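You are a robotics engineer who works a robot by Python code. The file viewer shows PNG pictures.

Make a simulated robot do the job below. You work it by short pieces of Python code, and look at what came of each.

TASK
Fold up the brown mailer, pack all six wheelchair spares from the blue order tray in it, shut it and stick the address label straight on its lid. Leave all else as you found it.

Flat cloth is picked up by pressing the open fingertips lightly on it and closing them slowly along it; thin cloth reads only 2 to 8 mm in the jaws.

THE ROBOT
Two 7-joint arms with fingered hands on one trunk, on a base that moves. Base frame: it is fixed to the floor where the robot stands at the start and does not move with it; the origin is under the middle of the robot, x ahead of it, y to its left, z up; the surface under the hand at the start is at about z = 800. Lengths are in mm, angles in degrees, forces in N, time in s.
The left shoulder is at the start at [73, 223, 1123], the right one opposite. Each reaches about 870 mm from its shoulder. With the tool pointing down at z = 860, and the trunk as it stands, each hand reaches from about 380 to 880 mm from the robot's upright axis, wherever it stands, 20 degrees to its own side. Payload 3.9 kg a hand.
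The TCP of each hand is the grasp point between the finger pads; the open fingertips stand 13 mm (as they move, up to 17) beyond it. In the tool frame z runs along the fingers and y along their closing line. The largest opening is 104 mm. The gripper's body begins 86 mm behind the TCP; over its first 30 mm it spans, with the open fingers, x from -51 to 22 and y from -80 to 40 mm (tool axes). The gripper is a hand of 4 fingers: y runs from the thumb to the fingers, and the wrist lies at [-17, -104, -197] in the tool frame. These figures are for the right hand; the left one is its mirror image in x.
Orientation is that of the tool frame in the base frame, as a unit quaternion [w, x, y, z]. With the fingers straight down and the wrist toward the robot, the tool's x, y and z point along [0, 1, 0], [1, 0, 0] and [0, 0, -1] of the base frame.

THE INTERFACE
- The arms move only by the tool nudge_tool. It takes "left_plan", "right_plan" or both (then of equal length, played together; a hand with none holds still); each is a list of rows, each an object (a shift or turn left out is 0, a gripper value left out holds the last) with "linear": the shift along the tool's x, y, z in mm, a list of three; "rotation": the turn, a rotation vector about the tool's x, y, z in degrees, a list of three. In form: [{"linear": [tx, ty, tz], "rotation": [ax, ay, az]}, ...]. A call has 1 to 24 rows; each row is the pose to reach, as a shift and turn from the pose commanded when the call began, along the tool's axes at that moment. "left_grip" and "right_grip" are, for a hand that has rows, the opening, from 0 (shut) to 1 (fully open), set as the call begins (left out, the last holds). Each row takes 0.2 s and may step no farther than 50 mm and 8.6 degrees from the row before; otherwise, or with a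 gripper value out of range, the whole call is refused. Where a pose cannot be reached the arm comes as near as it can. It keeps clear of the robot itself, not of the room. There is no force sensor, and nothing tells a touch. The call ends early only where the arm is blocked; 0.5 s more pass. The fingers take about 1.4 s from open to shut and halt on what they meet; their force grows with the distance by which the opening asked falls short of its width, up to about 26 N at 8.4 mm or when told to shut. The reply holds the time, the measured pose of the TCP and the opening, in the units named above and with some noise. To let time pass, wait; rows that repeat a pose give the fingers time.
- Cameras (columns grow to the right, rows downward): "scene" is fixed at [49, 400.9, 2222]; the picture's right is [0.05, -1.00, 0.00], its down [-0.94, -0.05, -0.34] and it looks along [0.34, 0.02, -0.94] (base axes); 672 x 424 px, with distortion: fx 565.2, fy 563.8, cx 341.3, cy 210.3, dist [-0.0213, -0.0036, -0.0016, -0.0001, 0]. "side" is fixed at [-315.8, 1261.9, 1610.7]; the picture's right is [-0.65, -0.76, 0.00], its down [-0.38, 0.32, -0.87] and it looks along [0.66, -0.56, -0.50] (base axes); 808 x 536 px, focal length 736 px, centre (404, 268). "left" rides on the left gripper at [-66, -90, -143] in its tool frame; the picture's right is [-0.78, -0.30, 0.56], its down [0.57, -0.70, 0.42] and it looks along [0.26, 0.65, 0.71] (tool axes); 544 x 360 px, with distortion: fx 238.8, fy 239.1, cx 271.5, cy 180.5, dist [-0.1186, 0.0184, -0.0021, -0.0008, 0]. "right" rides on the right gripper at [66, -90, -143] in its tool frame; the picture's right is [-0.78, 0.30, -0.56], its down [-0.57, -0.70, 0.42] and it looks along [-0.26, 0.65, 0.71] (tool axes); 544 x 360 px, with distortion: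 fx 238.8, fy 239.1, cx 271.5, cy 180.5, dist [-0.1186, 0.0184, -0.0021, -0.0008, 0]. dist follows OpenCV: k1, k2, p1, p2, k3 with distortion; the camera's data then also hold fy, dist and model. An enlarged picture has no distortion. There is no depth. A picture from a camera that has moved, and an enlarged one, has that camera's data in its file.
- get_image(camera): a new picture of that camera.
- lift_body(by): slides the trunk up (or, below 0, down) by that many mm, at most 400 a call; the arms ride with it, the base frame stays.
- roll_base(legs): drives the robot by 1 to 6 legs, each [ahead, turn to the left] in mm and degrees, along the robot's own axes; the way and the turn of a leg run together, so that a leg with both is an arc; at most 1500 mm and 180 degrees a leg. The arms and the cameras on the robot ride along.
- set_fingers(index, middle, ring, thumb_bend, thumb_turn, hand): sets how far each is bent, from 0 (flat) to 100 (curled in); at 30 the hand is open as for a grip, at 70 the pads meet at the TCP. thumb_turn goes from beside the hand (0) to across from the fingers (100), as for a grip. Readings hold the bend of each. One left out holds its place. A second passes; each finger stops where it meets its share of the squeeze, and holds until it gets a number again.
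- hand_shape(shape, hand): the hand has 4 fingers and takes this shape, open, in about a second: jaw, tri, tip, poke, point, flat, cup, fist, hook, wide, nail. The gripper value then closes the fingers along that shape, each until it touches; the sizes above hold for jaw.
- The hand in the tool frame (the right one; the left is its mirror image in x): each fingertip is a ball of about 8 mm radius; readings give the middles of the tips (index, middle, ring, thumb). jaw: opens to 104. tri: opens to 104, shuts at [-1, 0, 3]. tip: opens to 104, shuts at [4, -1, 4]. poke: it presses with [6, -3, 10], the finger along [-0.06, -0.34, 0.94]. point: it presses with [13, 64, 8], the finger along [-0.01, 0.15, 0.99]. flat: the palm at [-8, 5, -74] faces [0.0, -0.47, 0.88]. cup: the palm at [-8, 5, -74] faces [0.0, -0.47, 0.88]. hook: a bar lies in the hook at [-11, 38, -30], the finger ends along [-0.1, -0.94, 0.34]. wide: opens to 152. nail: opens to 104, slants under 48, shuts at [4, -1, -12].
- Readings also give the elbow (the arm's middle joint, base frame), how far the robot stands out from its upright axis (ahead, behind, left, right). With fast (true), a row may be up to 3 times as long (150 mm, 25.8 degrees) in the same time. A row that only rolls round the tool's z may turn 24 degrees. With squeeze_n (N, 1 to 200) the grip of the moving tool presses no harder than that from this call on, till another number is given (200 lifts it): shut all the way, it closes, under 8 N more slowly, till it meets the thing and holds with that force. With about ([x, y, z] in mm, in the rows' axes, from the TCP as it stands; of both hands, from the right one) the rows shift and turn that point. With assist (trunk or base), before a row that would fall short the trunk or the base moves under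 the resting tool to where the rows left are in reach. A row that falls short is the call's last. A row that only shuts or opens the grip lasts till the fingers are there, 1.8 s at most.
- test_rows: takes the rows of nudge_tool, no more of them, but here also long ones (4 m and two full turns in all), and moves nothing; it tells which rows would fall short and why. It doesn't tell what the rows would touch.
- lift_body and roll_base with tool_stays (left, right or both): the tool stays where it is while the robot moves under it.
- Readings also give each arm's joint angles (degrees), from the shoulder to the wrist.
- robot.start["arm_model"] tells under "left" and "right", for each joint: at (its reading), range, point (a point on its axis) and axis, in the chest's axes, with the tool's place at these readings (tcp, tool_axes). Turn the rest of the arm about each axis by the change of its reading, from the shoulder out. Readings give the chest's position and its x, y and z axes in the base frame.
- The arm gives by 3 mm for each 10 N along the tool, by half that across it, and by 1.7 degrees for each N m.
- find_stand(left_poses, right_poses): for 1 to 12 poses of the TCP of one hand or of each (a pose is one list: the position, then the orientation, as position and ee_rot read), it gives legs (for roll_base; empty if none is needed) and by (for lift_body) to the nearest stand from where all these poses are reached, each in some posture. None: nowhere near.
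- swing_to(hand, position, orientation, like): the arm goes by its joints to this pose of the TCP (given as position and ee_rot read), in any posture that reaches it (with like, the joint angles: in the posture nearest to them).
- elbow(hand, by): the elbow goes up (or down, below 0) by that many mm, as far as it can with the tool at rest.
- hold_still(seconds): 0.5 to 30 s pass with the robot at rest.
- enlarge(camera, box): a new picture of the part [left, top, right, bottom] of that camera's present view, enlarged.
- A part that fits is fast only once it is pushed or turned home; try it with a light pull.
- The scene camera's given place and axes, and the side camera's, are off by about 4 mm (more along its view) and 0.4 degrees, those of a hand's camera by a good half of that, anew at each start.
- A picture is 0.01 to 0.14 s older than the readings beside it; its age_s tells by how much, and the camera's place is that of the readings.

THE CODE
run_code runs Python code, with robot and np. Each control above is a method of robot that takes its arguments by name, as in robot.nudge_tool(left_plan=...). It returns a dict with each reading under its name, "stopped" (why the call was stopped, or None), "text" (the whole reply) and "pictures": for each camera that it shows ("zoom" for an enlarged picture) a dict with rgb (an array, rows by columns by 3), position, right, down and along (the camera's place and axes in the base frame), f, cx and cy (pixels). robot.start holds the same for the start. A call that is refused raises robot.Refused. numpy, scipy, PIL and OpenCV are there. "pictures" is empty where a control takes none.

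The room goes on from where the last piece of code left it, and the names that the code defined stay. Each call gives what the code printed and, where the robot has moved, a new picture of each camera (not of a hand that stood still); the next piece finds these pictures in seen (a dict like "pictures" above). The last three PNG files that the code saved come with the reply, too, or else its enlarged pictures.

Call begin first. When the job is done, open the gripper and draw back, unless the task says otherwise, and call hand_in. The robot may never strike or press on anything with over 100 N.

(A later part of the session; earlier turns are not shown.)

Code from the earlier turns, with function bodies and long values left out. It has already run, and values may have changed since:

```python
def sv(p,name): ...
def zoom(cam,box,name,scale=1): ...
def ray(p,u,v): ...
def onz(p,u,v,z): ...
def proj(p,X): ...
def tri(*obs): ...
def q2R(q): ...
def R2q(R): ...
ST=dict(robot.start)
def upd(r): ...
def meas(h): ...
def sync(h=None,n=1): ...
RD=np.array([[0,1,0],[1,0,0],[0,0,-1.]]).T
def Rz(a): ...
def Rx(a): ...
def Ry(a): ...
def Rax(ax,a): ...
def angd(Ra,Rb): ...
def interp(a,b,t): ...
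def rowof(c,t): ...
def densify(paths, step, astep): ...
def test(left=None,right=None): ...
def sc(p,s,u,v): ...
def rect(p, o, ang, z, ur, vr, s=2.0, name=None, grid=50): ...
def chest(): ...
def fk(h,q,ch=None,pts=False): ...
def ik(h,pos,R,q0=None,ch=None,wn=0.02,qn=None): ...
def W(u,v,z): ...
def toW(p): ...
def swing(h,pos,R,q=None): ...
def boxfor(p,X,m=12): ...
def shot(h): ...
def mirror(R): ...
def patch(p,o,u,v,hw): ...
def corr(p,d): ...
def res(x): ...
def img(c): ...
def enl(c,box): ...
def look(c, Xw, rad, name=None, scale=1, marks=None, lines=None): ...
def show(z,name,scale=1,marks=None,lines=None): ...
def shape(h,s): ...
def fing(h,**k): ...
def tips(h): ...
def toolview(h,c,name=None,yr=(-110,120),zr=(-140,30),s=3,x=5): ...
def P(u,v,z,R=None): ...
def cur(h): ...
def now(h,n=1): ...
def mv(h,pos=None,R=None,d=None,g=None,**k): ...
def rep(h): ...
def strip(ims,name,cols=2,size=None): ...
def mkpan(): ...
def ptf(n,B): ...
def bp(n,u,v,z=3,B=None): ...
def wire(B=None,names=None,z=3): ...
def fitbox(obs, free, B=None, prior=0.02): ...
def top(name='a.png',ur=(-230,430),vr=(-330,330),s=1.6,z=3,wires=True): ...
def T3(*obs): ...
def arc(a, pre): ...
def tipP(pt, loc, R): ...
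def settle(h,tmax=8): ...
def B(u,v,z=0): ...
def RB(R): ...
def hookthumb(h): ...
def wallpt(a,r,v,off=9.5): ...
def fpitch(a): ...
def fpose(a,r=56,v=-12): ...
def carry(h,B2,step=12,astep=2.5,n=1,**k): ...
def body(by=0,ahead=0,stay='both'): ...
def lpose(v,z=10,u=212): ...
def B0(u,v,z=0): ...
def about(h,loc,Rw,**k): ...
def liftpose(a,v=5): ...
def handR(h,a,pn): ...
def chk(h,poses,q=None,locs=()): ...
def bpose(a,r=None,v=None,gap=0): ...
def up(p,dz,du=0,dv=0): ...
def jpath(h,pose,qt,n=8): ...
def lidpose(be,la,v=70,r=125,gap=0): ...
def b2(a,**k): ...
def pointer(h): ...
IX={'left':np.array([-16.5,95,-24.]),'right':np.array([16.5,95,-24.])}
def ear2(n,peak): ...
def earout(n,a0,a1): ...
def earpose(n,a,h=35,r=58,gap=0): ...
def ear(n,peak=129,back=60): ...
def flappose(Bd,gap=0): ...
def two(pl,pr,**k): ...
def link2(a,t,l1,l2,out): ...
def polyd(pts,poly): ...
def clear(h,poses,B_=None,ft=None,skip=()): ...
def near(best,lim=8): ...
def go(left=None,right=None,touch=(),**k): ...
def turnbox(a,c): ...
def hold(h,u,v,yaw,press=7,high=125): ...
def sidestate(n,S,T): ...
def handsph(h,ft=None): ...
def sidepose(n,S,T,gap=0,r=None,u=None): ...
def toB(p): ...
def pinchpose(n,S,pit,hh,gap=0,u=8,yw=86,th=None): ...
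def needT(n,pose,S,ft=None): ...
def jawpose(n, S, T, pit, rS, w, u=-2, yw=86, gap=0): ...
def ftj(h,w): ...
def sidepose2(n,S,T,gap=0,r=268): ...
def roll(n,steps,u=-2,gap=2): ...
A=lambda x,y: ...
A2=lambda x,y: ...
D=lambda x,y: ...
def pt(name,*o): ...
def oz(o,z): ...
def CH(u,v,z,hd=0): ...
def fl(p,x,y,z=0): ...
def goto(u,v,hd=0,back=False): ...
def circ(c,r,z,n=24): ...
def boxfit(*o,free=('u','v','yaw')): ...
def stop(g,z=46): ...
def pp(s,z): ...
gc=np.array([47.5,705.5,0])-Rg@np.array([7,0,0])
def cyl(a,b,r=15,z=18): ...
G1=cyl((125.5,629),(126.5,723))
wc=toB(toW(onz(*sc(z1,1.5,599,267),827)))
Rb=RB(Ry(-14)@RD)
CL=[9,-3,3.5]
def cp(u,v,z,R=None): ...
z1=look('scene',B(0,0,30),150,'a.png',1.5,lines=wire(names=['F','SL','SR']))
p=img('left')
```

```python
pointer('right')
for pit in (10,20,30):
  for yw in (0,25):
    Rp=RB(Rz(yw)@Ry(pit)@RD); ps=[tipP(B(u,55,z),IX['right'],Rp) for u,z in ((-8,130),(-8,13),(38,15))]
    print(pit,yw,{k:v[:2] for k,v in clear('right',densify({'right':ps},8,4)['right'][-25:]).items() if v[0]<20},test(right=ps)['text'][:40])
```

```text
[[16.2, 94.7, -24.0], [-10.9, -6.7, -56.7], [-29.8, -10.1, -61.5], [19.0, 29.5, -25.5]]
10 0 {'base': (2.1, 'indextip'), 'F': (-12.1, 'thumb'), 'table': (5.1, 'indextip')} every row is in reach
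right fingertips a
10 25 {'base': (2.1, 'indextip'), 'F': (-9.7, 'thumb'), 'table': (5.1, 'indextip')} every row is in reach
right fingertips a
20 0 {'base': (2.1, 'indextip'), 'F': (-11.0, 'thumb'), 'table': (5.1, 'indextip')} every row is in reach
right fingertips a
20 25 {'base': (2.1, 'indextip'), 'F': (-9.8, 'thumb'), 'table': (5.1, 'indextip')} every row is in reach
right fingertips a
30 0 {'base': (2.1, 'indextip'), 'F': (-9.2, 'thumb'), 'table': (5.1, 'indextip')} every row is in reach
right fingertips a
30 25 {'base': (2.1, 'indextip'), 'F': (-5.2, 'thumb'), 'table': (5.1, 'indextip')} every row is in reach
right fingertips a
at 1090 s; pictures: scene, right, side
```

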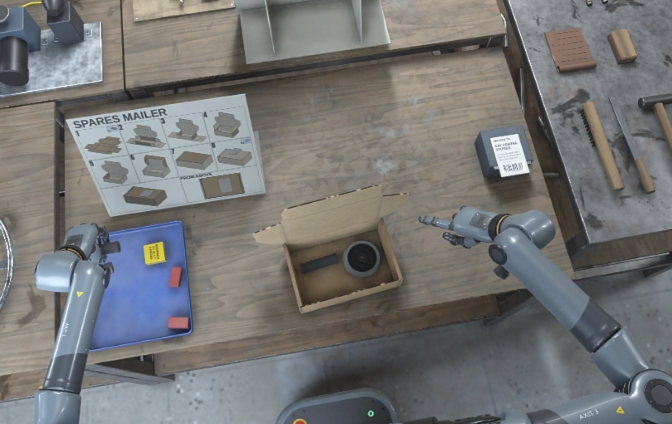

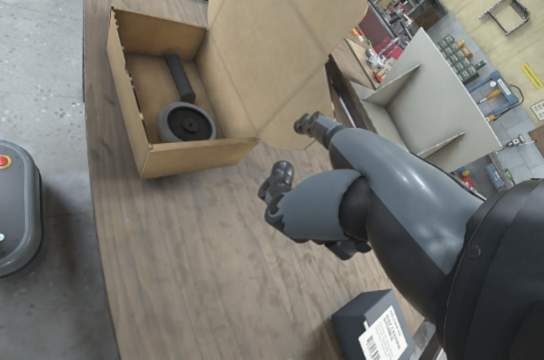

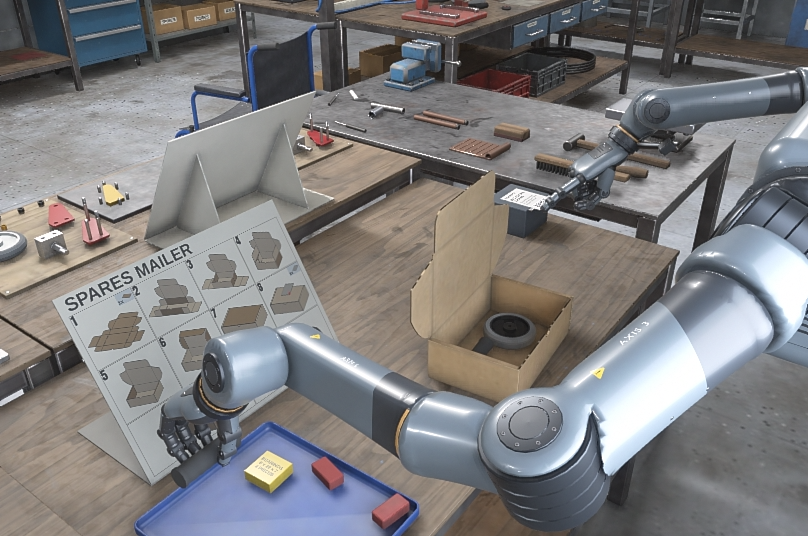

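```python
best=None
for pit,yw in ((30,45),(36,35),(36,45),(40,30),(30,55)):
    Rp=RB(Rz(yw)@Ry(pit)@RD); ps=[tipP(B(u,55,z),IX['right'],Rp) for u,z in ((-5,130),(-5,13.5),(38,16))]
    c=clear('right',densify({'right':ps},8,4)['right'][-25:],skip=('base','table')); m=min(v[0] for v in c.values()); ok='every row' in test(right=ps)['text']
    print(pit,yw,{k:v[:2] for k,v in c.items() if v[0]<20},ok)
    if ok and (best is None or m>best[0]): best=(m,Rp)
if best[0]>6:
    Rp=best[1]; T_=lambda u,v,z: tipP(B(u,v,z),IX['right'],Rp)
    go(right=[T_(-20,-100,170),T_(-10,55,135),T_(-5,55,30)],quiet=True,step=28); go(right=[T_(-4,55,14)],quiet=True,step=6); rep('right')
    go(right=[T_(3,55,14),T_(38,55,19)],quiet=True,step=4); rep('right')
    go(right=[T_(25,55,24),T_(-5,55,60),T_(-10,55,135),T_(-20,-100,170),T_(0,-190,200)],quiet=True,step=28)
z1=look('scene',B(0,0,30),150,'a.png',1.5,lines=wire(names=['F','SL','SR']))
```

```text
30 45 {'F': (12.6, 'thumb'), 'lid': (15.0, 'palm')} True
36 35 {'F': (12.6, 'thumb'), 'lid': (18.2, 'palm'), 'T': (19.4, 'wrist')} True
36 45 {'B': (17.4, 'palm'), 'lid': (8.7, 'palm'), 'T': (8.3, 'wrist')} True
40 30 {'F': (15.6, 'thumb'), 'lid': (17.9, 'palm'), 'T': (9.1, 'wrist')} True
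30 55 {'B': (12.6, 'palm'), 'lid': (4.9, 'palm'), 'T': (11.8, 'wrist')} True
right W [-120.4   80.3   37.7] err [-0.5 -1.2 -3. ] rot [-0.  -0.   0.2] w 50.2 b [0.0, 100.0, 100.0, 100.0, 87.0] q [ 36.  44. -63. 107.  49. -77.  14.]
right W [-77.9  84.2  45.3] err [ 0.2 -0.8 -0.4] rot [-0.  -0.   0.2] w 50.3 b [1.0, 100.0, 100.0, 100.0, 87.0] q [ 40.  40. -62.  98.  53. -77.  10.]
at 1102 s; pictures: scene, right, side, a.png
```

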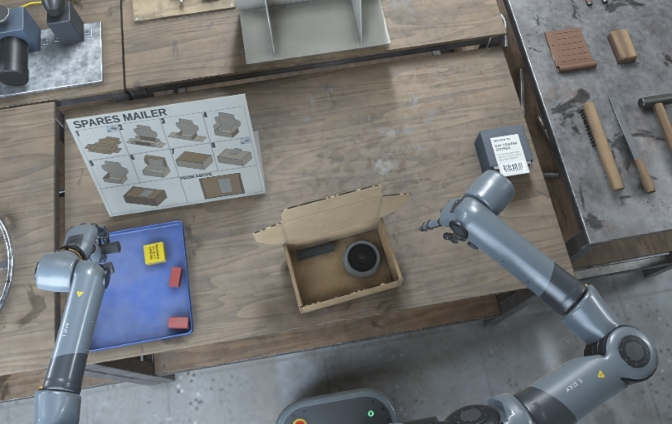

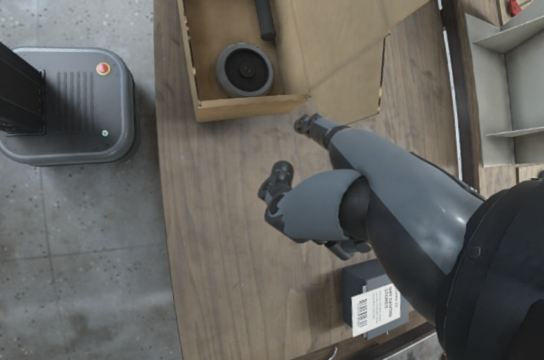

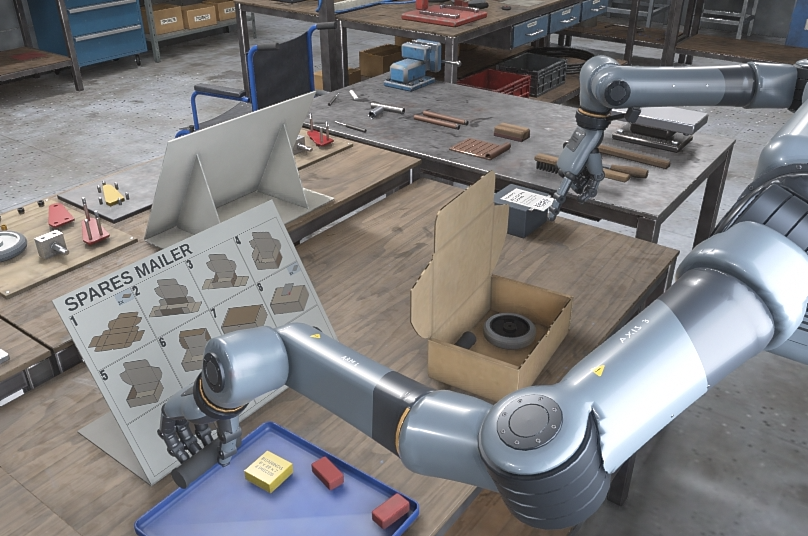

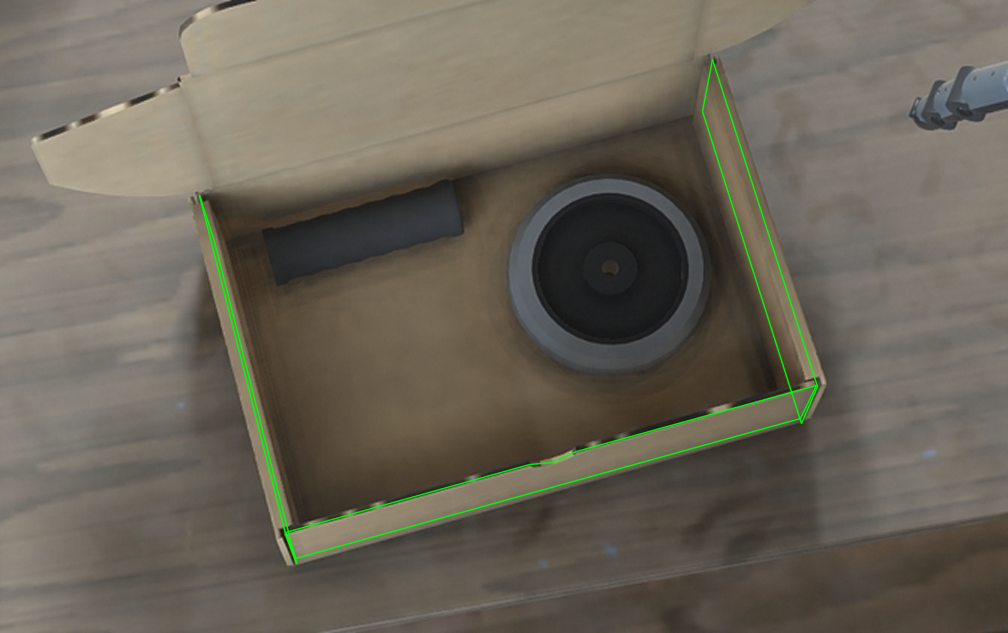

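```python
Rb=RB(Ry(-6)@RD); CL=[9,2,3]
go(left=[P(-60,600,135,Rz(4)@RD),P(-110,380,140,Rb),cp(-20,55,135),cp(5,47,110)],quiet=True,step=30); 
go(left=[cp(8,47,42)],quiet=True,step=18); go(left=[cp(9,47,18.5)],quiet=True,step=5,touch=('base',)); rep('left')
mv('left',g=0.37,squeeze_n=200,touch='all'); settle('left',2)
go(left=[cp(9,47,55),cp(0,55,135),P(-110,380,140,Rb),P(-40,560,140,RD)],quiet=True,step=25,touch=('base','table'))
z1=look('scene',B(0,0,30),150,'a.png',1.5,lines=wire(names=['F','SL','SR']))
zs=enl('scene',[100,215,230,345]); show(zs,'b.png',1.7); p=img('left'); show(p,'c.png',2)
```

```text
left W [-61.5 146.5  22.1] err [-2.  -1.6  0.8] rot [ 0.   0.1 -0.2] w 26.0 b [60.0, 60.0, 62.0, 61.0, 100.0] q [ 25.  14. -67.  88. -15. -75.  83.]
at 1119 s; pictures: scene, left, side, a.png, b.png, c.png
```

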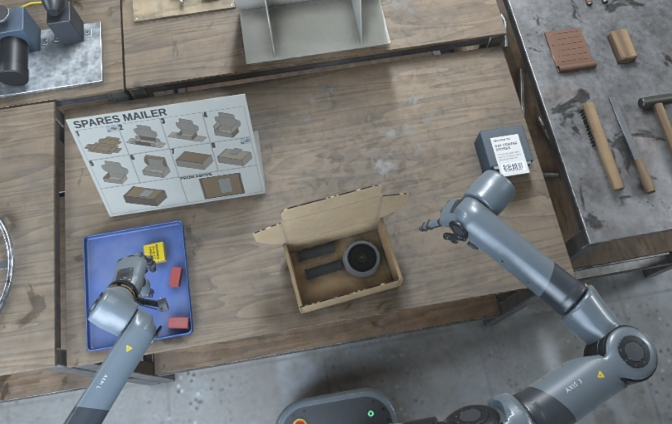

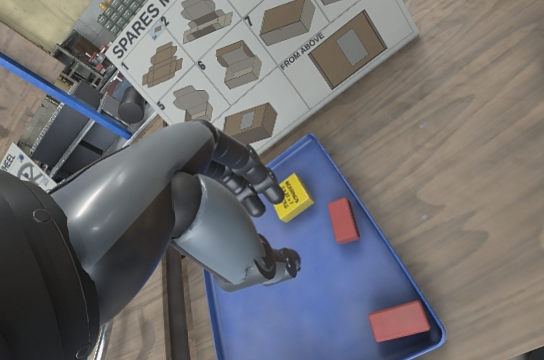

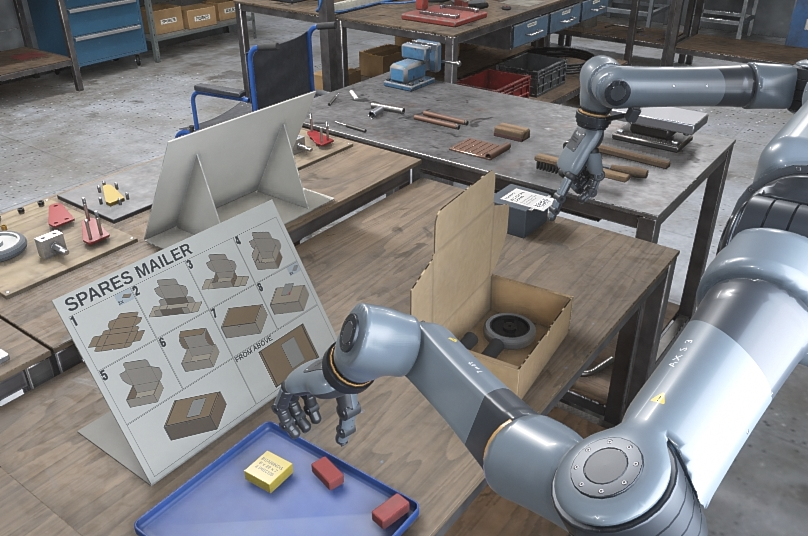

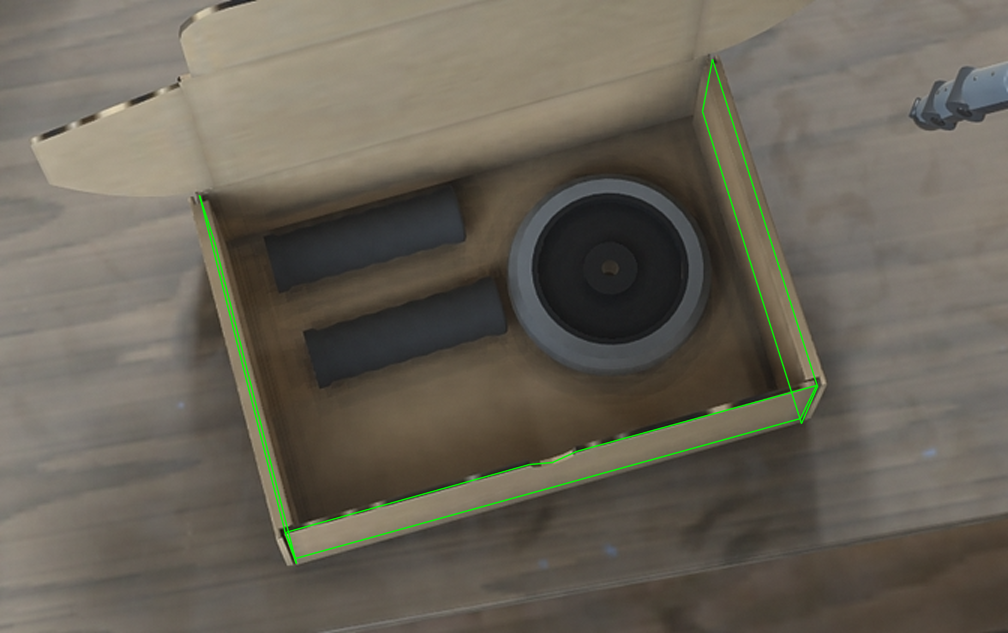

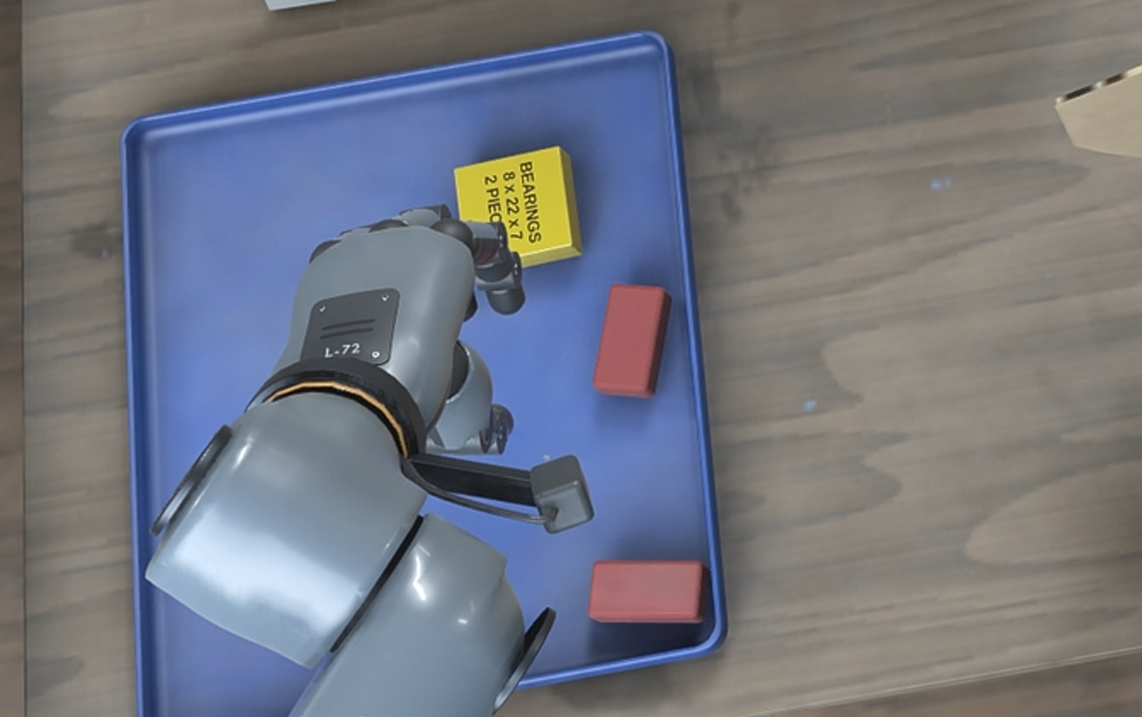

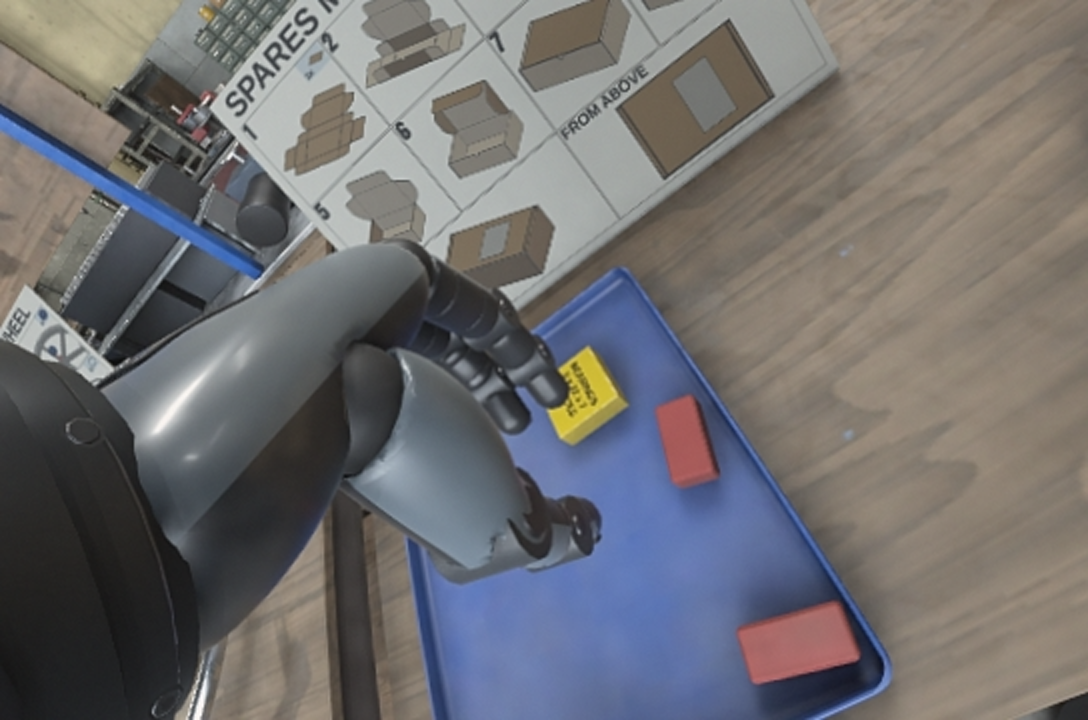

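```python
Rp=RB(Rz(52)@Ry(36)@RD); T_=lambda u,v,z: tipP(B(u,v,z),IX['right'],Rp)
ps=[T_(-22,50,135),T_(-22,50,14),T_(7,50,18)]
print({k:v[:2] for k,v in clear('right',densify({'right':ps},8,4)['right']).items() if v[0]<20})
go(right=[T_(-30,-100,170),T_(-22,50,135),T_(-22,50,30)],quiet=True,step=28); go(right=[T_(-21,50,14)],quiet=True,step=6)
go(right=[T_(-15,50,14),T_(7,50,18)],quiet=True,step=4); rep('right')
go(right=[T_(-8,50,24),T_(-22,50,60),T_(-22,50,135),T_(-30,-100,170),T_(0,-190,200)],quiet=True,step=28)
z1=look('scene',B(0,0,30),150,'a.png',1.5,lines=wire(names=['F','SL','SR']))
A=lambda x,y:(zs,1.7,x,y); Lc=lambda x,y:(p,2,x,y)
for n,o in [('y fr',A(559,146)),('y fl',A(454,169)),('r1 fr',A(663,289)),('r1 nr',A(645,393)),('r1 nl',A(595,387)),('r1 fl',A(613,285)),('r2 fr',A(700,563)),('r2 nr',A(698,619)),('r2 nl',A(589,617)),('r2 fl',A(595,562))]: print(n,oz(o,21.5).round(1))
for n,o in [('y fr',Lc(588,347)),('y nr',Lc(618,393)),('y nl',Lc(559,437)),('r1 fr',Lc(690,397)),('r1 nr',Lc(712,472)),('r1 nl',Lc(672,484)),('r1 fl',Lc(657,407)),('r2 fr',Lc(836,603)),('r2 nr',Lc(856,657)),('r2 nl',Lc(750,681)),('r2 fl',Lc(738,632))]: print('hand',n,oz(o,21.5).round(1))
print('tray',oz(A(655,35),16.4),oz(A(720,645),15.8),oz(A(128,126),17.6))
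```

```text
{'base': (2.7, 'indextip'), 'F': (11.2, 'thumb'), 'table': (5.7, 'indextip')}
right W [-97.8  76.4  53.9] err [-1.5  1.5 -0.5] rot [-0.1 -0.1  0.2] w 50.4 b [0.0, 100.0, 100.0, 100.0, 87.0] q [ 42.  40. -63. 100.  55. -83.   6.]
y fr [ 91.7 553.3  21.5]
y fl [ 89.7 602.8  21.5]
r1 fr [ 13.1 511.5  21.5]
r1 nr [-34.3 524.1  21.5]
r1 nl [-27.2 546.4  21.5]
r1 fl [ 19.4 534.1  21.5]
r2 fr [-116.7  506.8   21.5]
r2 nr [-141.4  510.1   21.5]
r2 nl [-131.3  557.9   21.5]
r2 fl [-107.3  553.2   21.5]
hand y fr [ 87.9 555.5  21.5]
hand y nr [ 41.  552.1  21.5]
hand y nl [ 38.7 602.2  21.5]
hand r1 fr [  9.4 514.8  21.5]
hand r1 nr [-36.3 526.7  21.5]
hand r1 nl [-30.2 549.3  21.5]
hand r1 fl [ 16.3 534.8  21.5]
hand r2 fr [-119.   508.9   21.5]
hand r2 nr [-141.3  513.7   21.5]
hand r2 nl [-131.9  560.    21.5]
hand r2 fl [-111.   554.6   21.5]
tray [140.6 504.9  16.4] [-153.7  502.9   15.8] [141.6 754.5  17.6]
at 1130 s; pictures: scene, right, side, a.png
```

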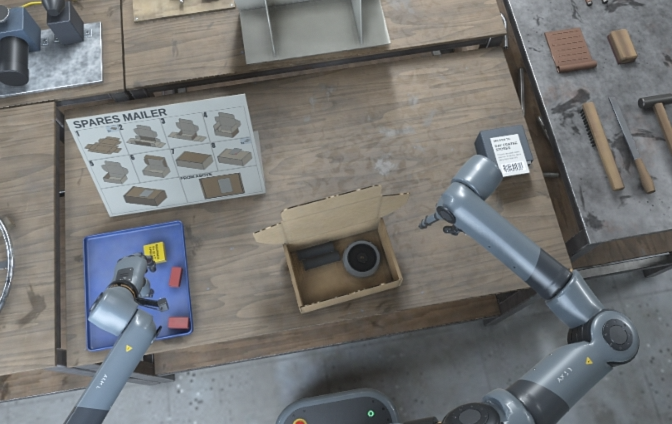

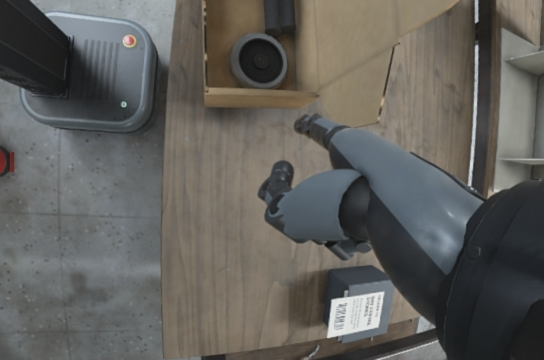

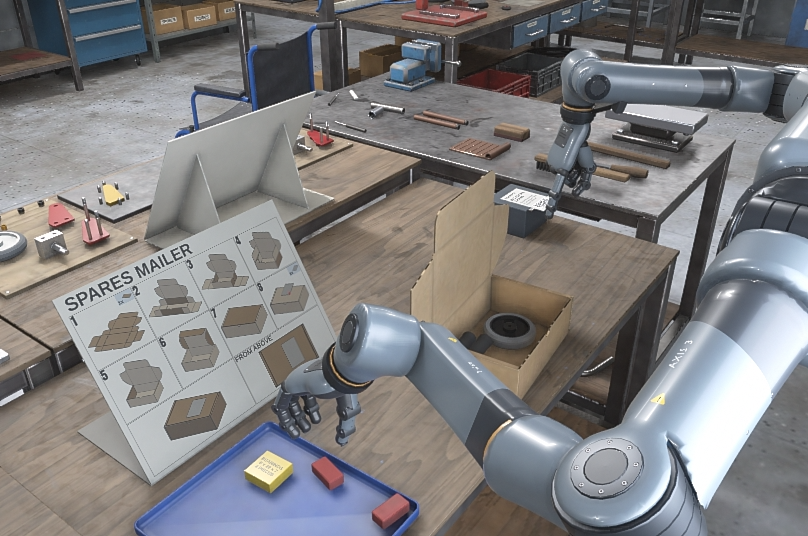

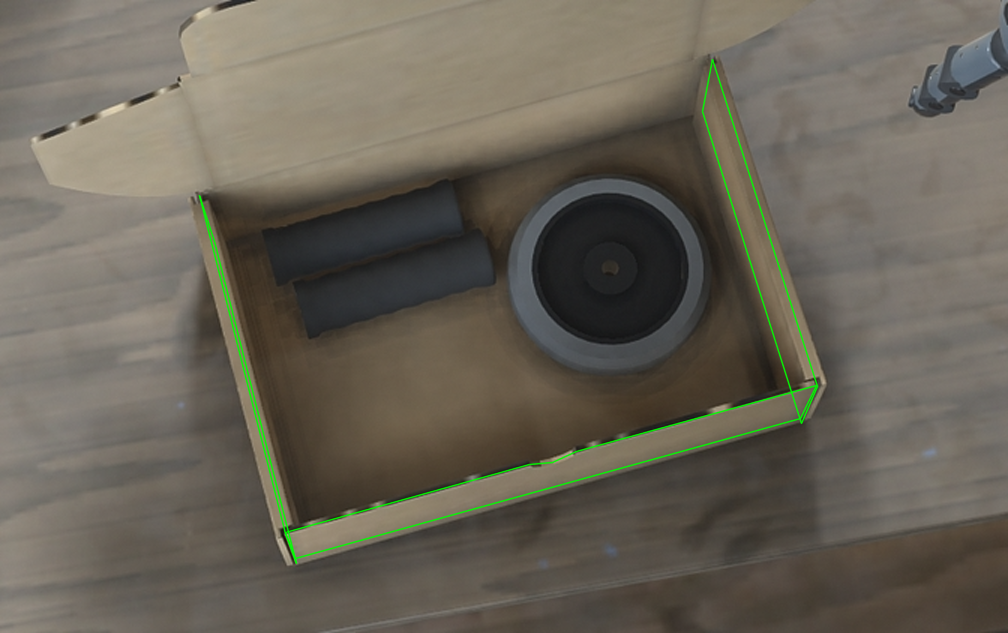

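```python
Ry_=Rz(2.5)@RD; yc=np.array([64,578.5,0])-Ry_@np.array([8,0,0])
mv('left',yc+[0,0,80],Ry_,g=0.68); mv('left',yc+[0,0,18],step=14); mv('left',g=0.25,squeeze_n=10); settle('left',2); rep('left'); print(ST['left_fingertips'])
mv('left',d=(0,0,25),step=8); mv('left',d=(-50,0,85))
p=img('left'); show(p,'c.png',2)
Rb=RB(Rz(-90)@Ry(3)@RD); CL=[8,np.mean([ST['left_fingertips'][1][1],ST['left_fingertips'][3][1]]),5.5]
print({k:v[:2] for k,v in clear('left',[cp(-22,50,12.5)],ft=ftj('left',39)).items() if v[0]<25})
go(left=[P(-80,480,140,Rz(-40)@RD),P(-120,330,140,Rb),cp(-28,50,130)],quiet=True,step=30); go(left=[cp(-24,49,50)],quiet=True,step=20); rep('left')
z1=look('scene',B(0,0,30),150,'a.png',1.5); p=img('left'); show(p,'b.png',2)
```

```text
left W [ 64.3 569.   17.2] err [-0.1 -1.5 -0.8] rot [ 0.   0.2 -0. ] w 43.8 b [53.0, 53.0, 53.0, 53.0, 100.0] q [ 21.  50. -37.  78.  34. -41.  35.]
[[-9.5, 28.7, 4.1], [11.5, 29.2, 4.4], [31.5, 30.1, 1.1], [0.1, -31.3, 2.3]]
{'base': (0.8, 'indextip'), 'eFL': (22.3, 'thumb'), 'SL': (24.8, 'thumb'), 'tL': (19.3, 'thumb'), 'IL': (17.8, 'thumb'), 'table': (3.8, 'indextip')}
left W [-98.5 154.7  54.5] err [ 0.3  1.4 -0.9] rot [0.  0.1 0.1] w 43.6 b [53.0, 53.0, 53.0, 53.0, 100.0] q [ 38.  33. -62. 100.  61. -56. -22.]
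at 1143 s; pictures: scene, left, side, c.png, a.png, b.png
```

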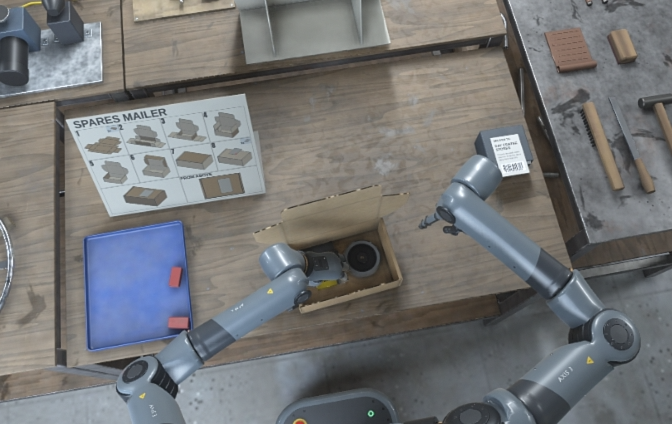

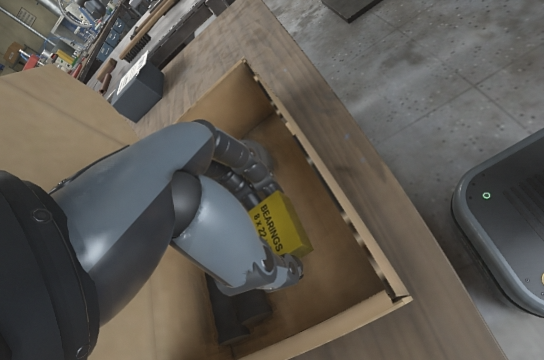

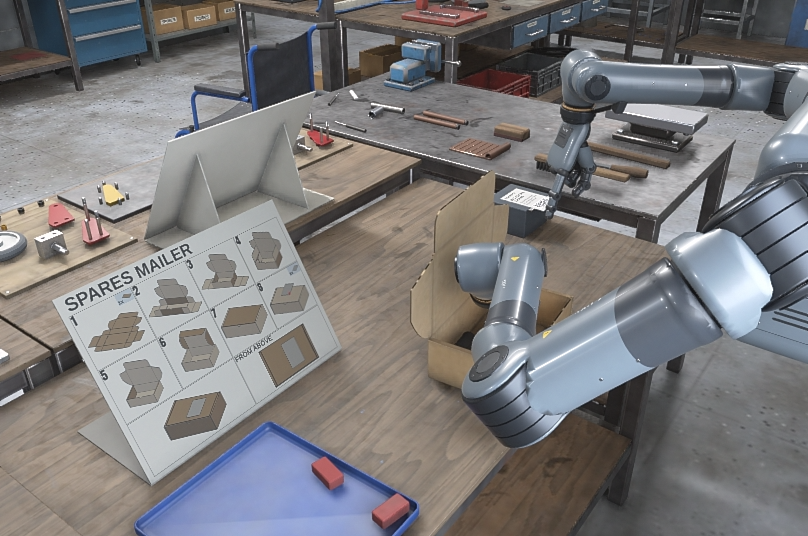

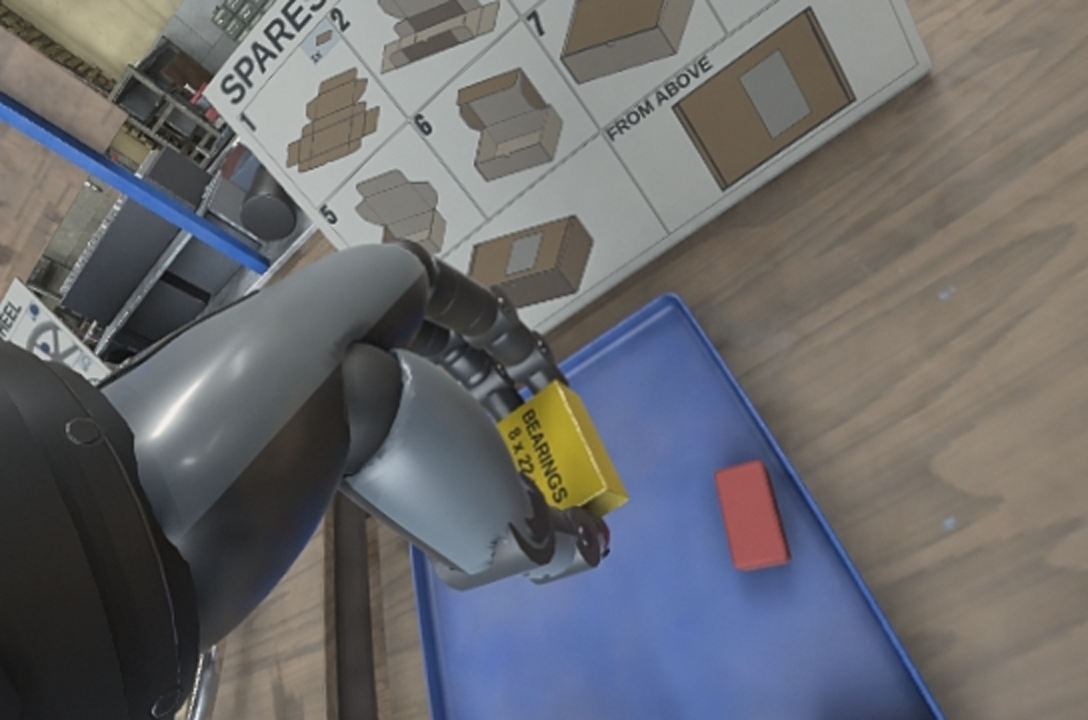

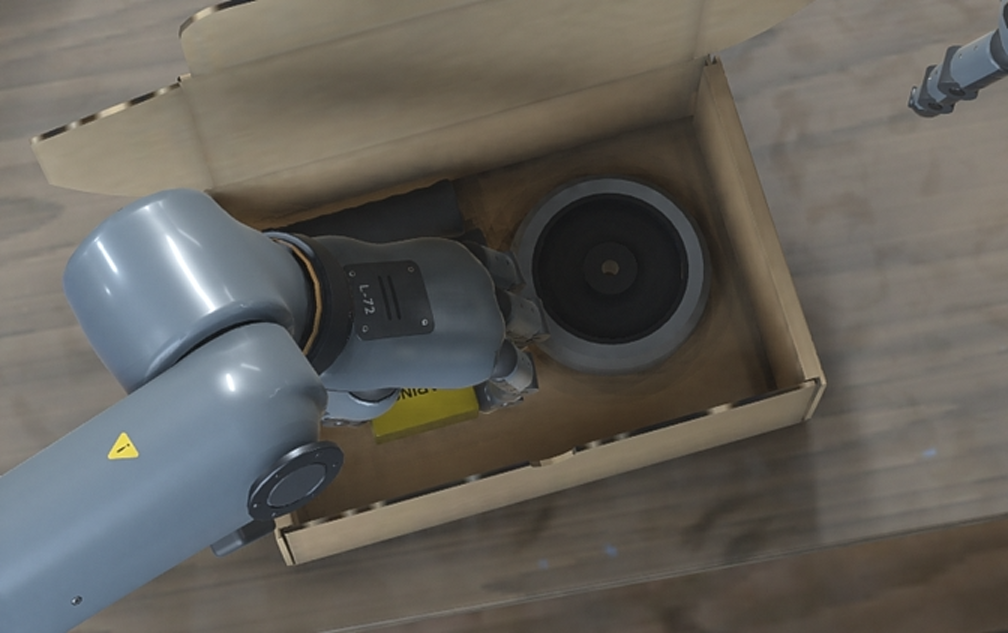

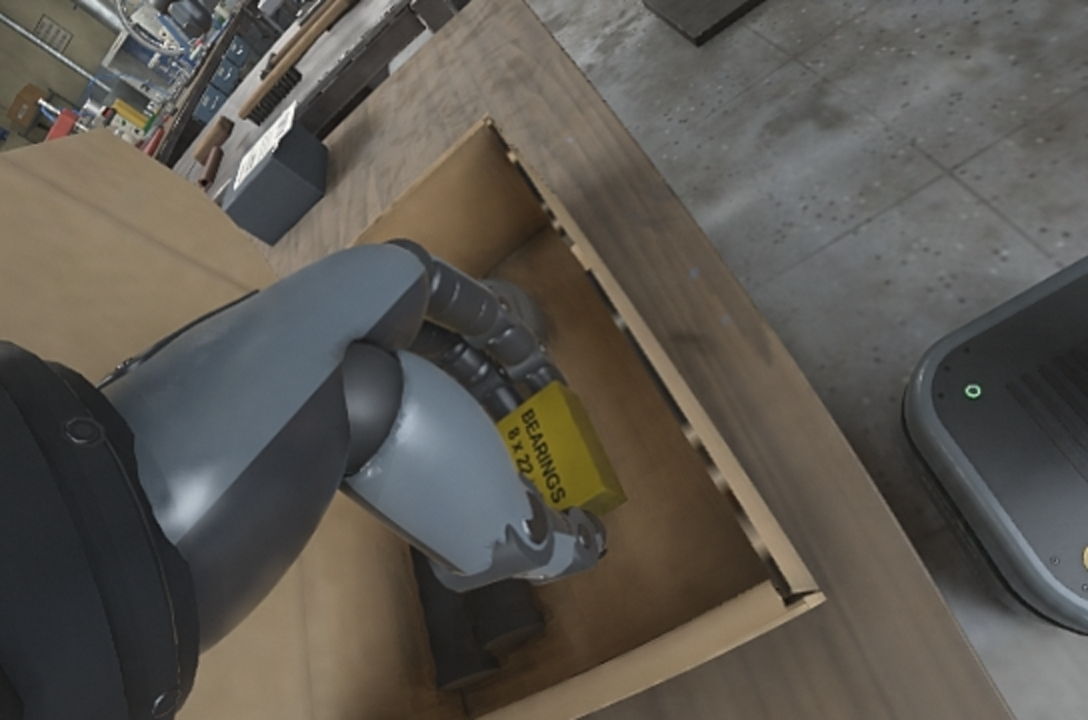

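```python
Rb=RB(Rz(-90)@RD)
go(left=[cp(-21,56,30)],quiet=True,step=10); go(left=[cp(-21,56,12.5)],quiet=True,step=4,touch=('base','table')); rep('left')
mv('left',g=0.57,squeeze_n=200,touch='all'); settle('left',2)
go(left=[cp(-21,56,45),cp(-28,52,130),P(-120,330,140,Rb),P(-80,480,140,Rz(-40)@RD),P(-30,540,110,Rz(-15)@RD)],quiet=True,step=28,touch=('base','table'))
shape('left','tri'); mv('left',g=0.45); settle('left',2); print(ST['left_fingertips']); mv('left',g=0.66); settle('left',2); print(ST['left_fingertips'])
z1=look('scene',B(0,0,30),150,'a.png',1.5); p=img('left'); show(p,'b.png',2)
```

```text
left W [-97.8 161.   17.2] err [-1.4  0.2 -0.8] rot [-0.1  0.1  0.1] w 44.3 b [53.0, 54.0, 54.0, 54.0, 100.0] q [ 35.  32. -62.  96.  63. -50. -28.]
[[-10.2, 31.1, 3.9], [11.0, 31.3, 3.9], [30.5, -6.6, -54.0], [-0.1, -32.6, 2.7]]
[[-11.1, 42.6, 3.9], [10.9, 41.8, 3.2], [30.5, -6.6, -54.0], [-0.1, -43.2, 3.2]]
at 1159 s; pictures: scene, left, side, a.png, b.png
```

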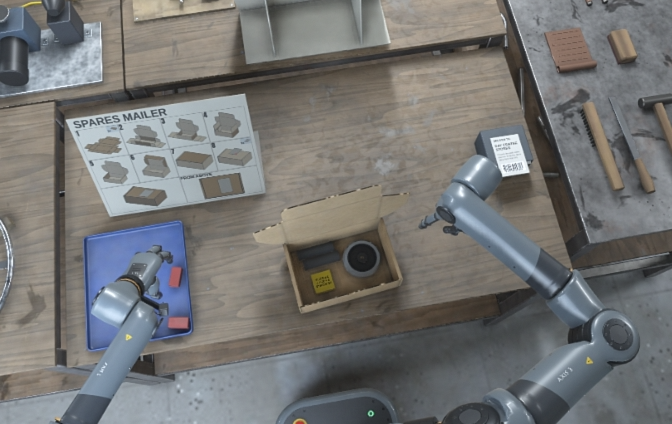

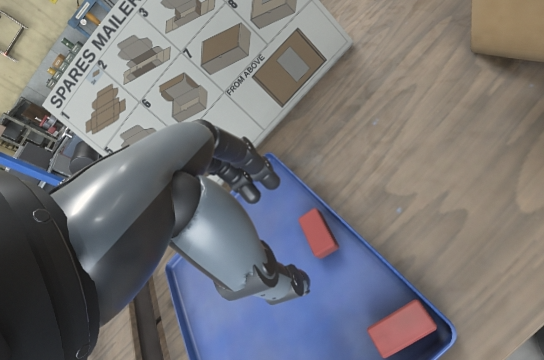

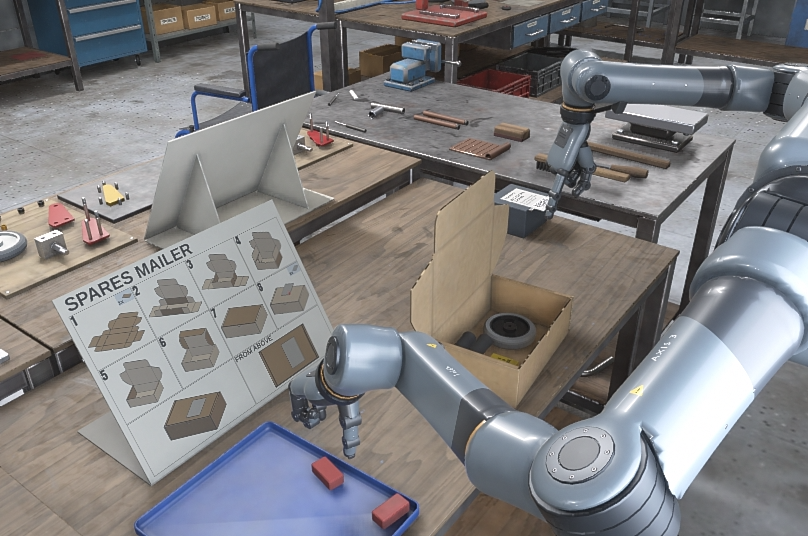

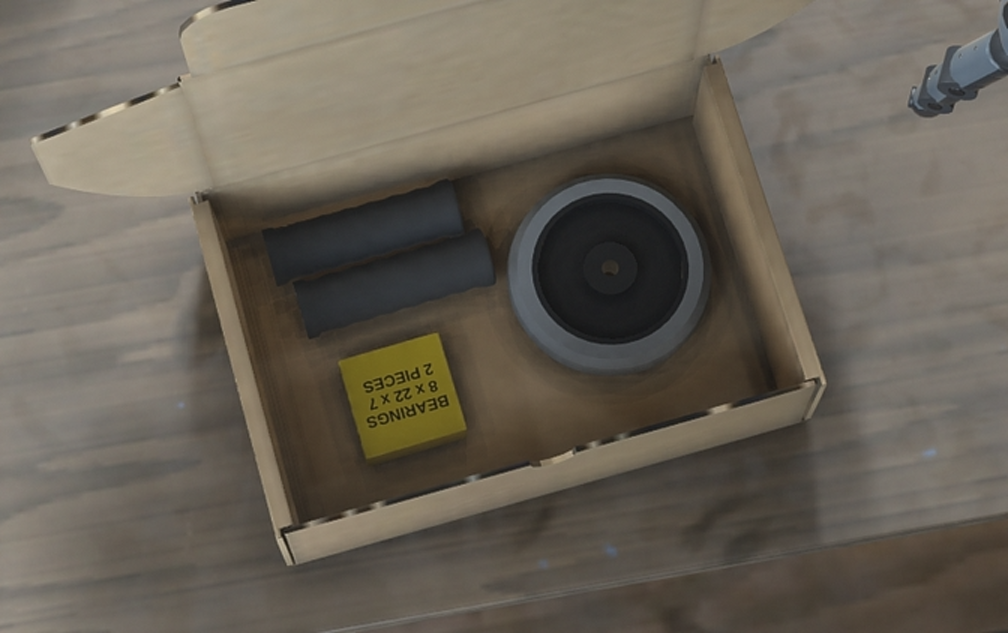

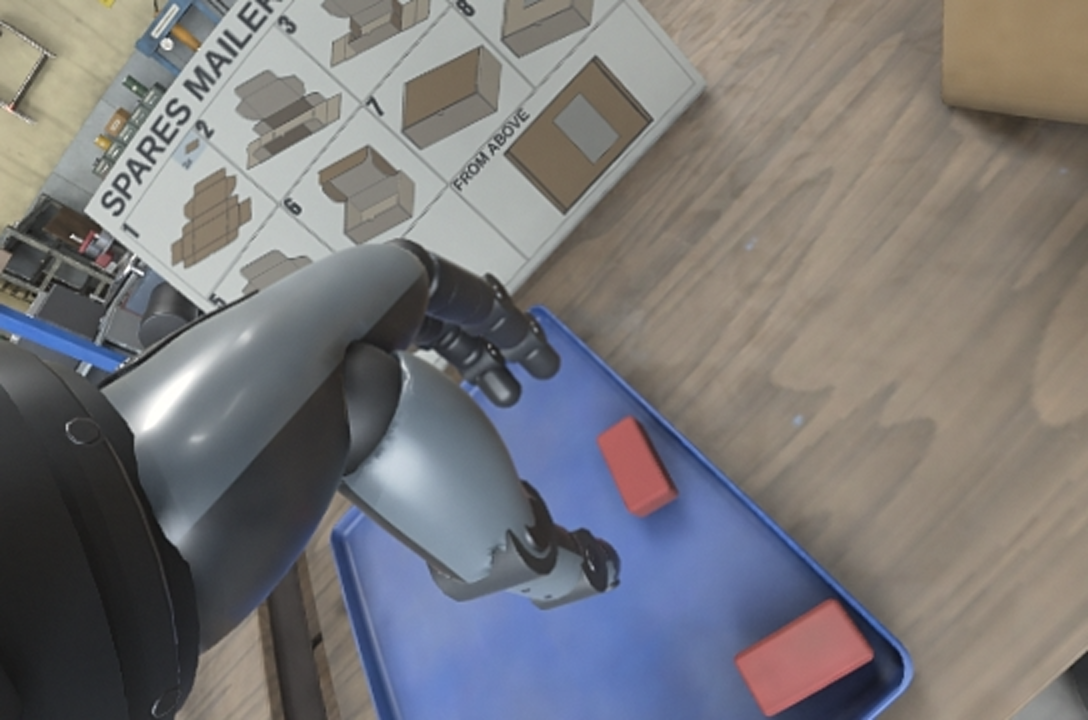

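```python
Lc=lambda x,y:(p,2,x,y)
for n,o in [('r1 fr',Lc(633,417)),('r1 nr',Lc(672,489)),('r1 nl',Lc(632,514)),('r1 fl',Lc(598,437)),('r2 fr',Lc(832,601)),('r2 nr',Lc(873,653)),('r2 nl',Lc(768,714)),('r2 fl',Lc(736,661)),('rim front',Lc(880,712)),('rim front2',Lc(905,682)),('rim right',Lc(850,595)),('rim right2',Lc(680,437))]: print('hand',n,oz(o,21 if n[:3]!='rim' else 17).round(1))
shape('left','tip'); mv('left',g=0.45); settle('left',2); print(ST['left_fingertips']); ft45=np.array(ST['left_fingertips']); mv('left',g=0.62); settle('left',2); print(ST['left_fingertips'])
```

```text
hand r1 fr [ 11.3 511.8  21. ]
hand r1 nr [-34.1 523.7  21. ]
hand r1 nl [-28.2 547.4  21. ]
hand r1 fl [ 19.  533.9  21. ]
hand r2 fr [-116.5  508.    21. ]
hand r2 nr [-139.   511.2   21. ]
hand r2 nl [-130.4  557.3   21. ]
hand r2 fl [-108.3  553.7   21. ]
hand rim front [-154.5  524.9   17. ]
hand rim front2 [-153.   510.6   17. ]
hand rim right [-119.2  501.4   17. ]
hand rim right2 [-15.6 502.2  17. ]
[[-10.3, 30.2, 3.4], [11.3, -4.8, -45.5], [30.5, -6.6, -54.0], [0.6, -32.2, 2.7]]
[[-10.7, 38.5, 3.8], [11.3, -4.8, -45.5], [30.5, -6.6, -54.0], [0.6, -40.8, 2.7]]
at 1165 s; pictures: scene, left, side
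```

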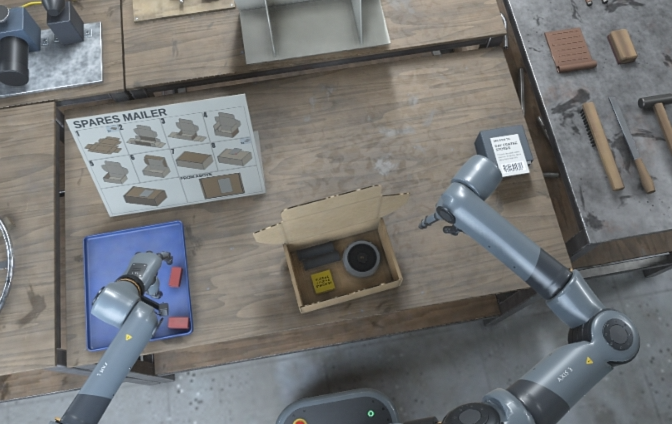

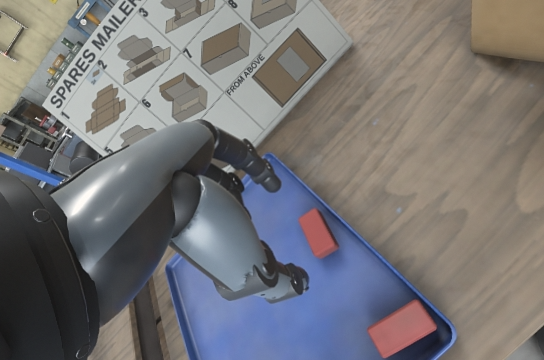

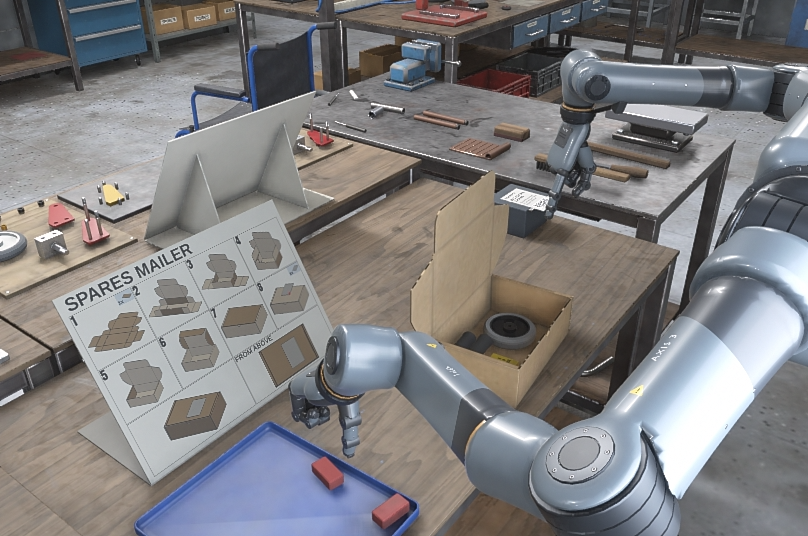

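```python
Rr=Rz(-5.5)@RD; ML=[-5,-1,3.5]
def rp(u,v,z,R): return tipP((u,v,z),ML,R)
go(left=[rp(-8.3,530,60,Rr)],quiet=True); go(left=[rp(-8.3,530,14.5,Rr)],step=10,quiet=True); rep('left')
mv('left',g=0.28,squeeze_n=8); settle('left',2); rep('left'); print(ST['left_fingertips'])
mv('left',d=(0,0,25),step=8); mv('left',d=(-30,0,60)); rep('left')
p=img('left'); show(p,'c.png',2)
```

```text
left W [ -6.9 533.4  16.9] err [-0.1 -1.5 -1.1] rot [ 0.1  0.1 -0. ] w 63.5 b [46.0, 93.0, 95.0, 47.0, 99.0] q [  8.  55. -35.  96.  30. -41.  35.]
left W [ -7.1 533.5  17.2] err [-0.3 -1.4 -0.8] rot [ 0.2  0.1 -0. ] w 44.1 b [54.0, 100.0, 100.0, 53.0, 100.0] q [  8.  55. -35.  96.  30. -41.  35.]
[[-9.2, 28.4, 3.7], [11.3, -3.0, -56.6], [30.1, -5.3, -63.9], [1.3, -31.9, 3.1]]
left W [-37.5 532.9  99.3] err [-0.7 -2.  -3.7] rot [0.2 0.1 0.1] w 44.1 b [54.0, 100.0, 100.0, 53.0, 100.0] q [  2.  68. -27. 114.  35. -47.  40.]
at 1172 s; pictures: scene, left, side, c.png
```

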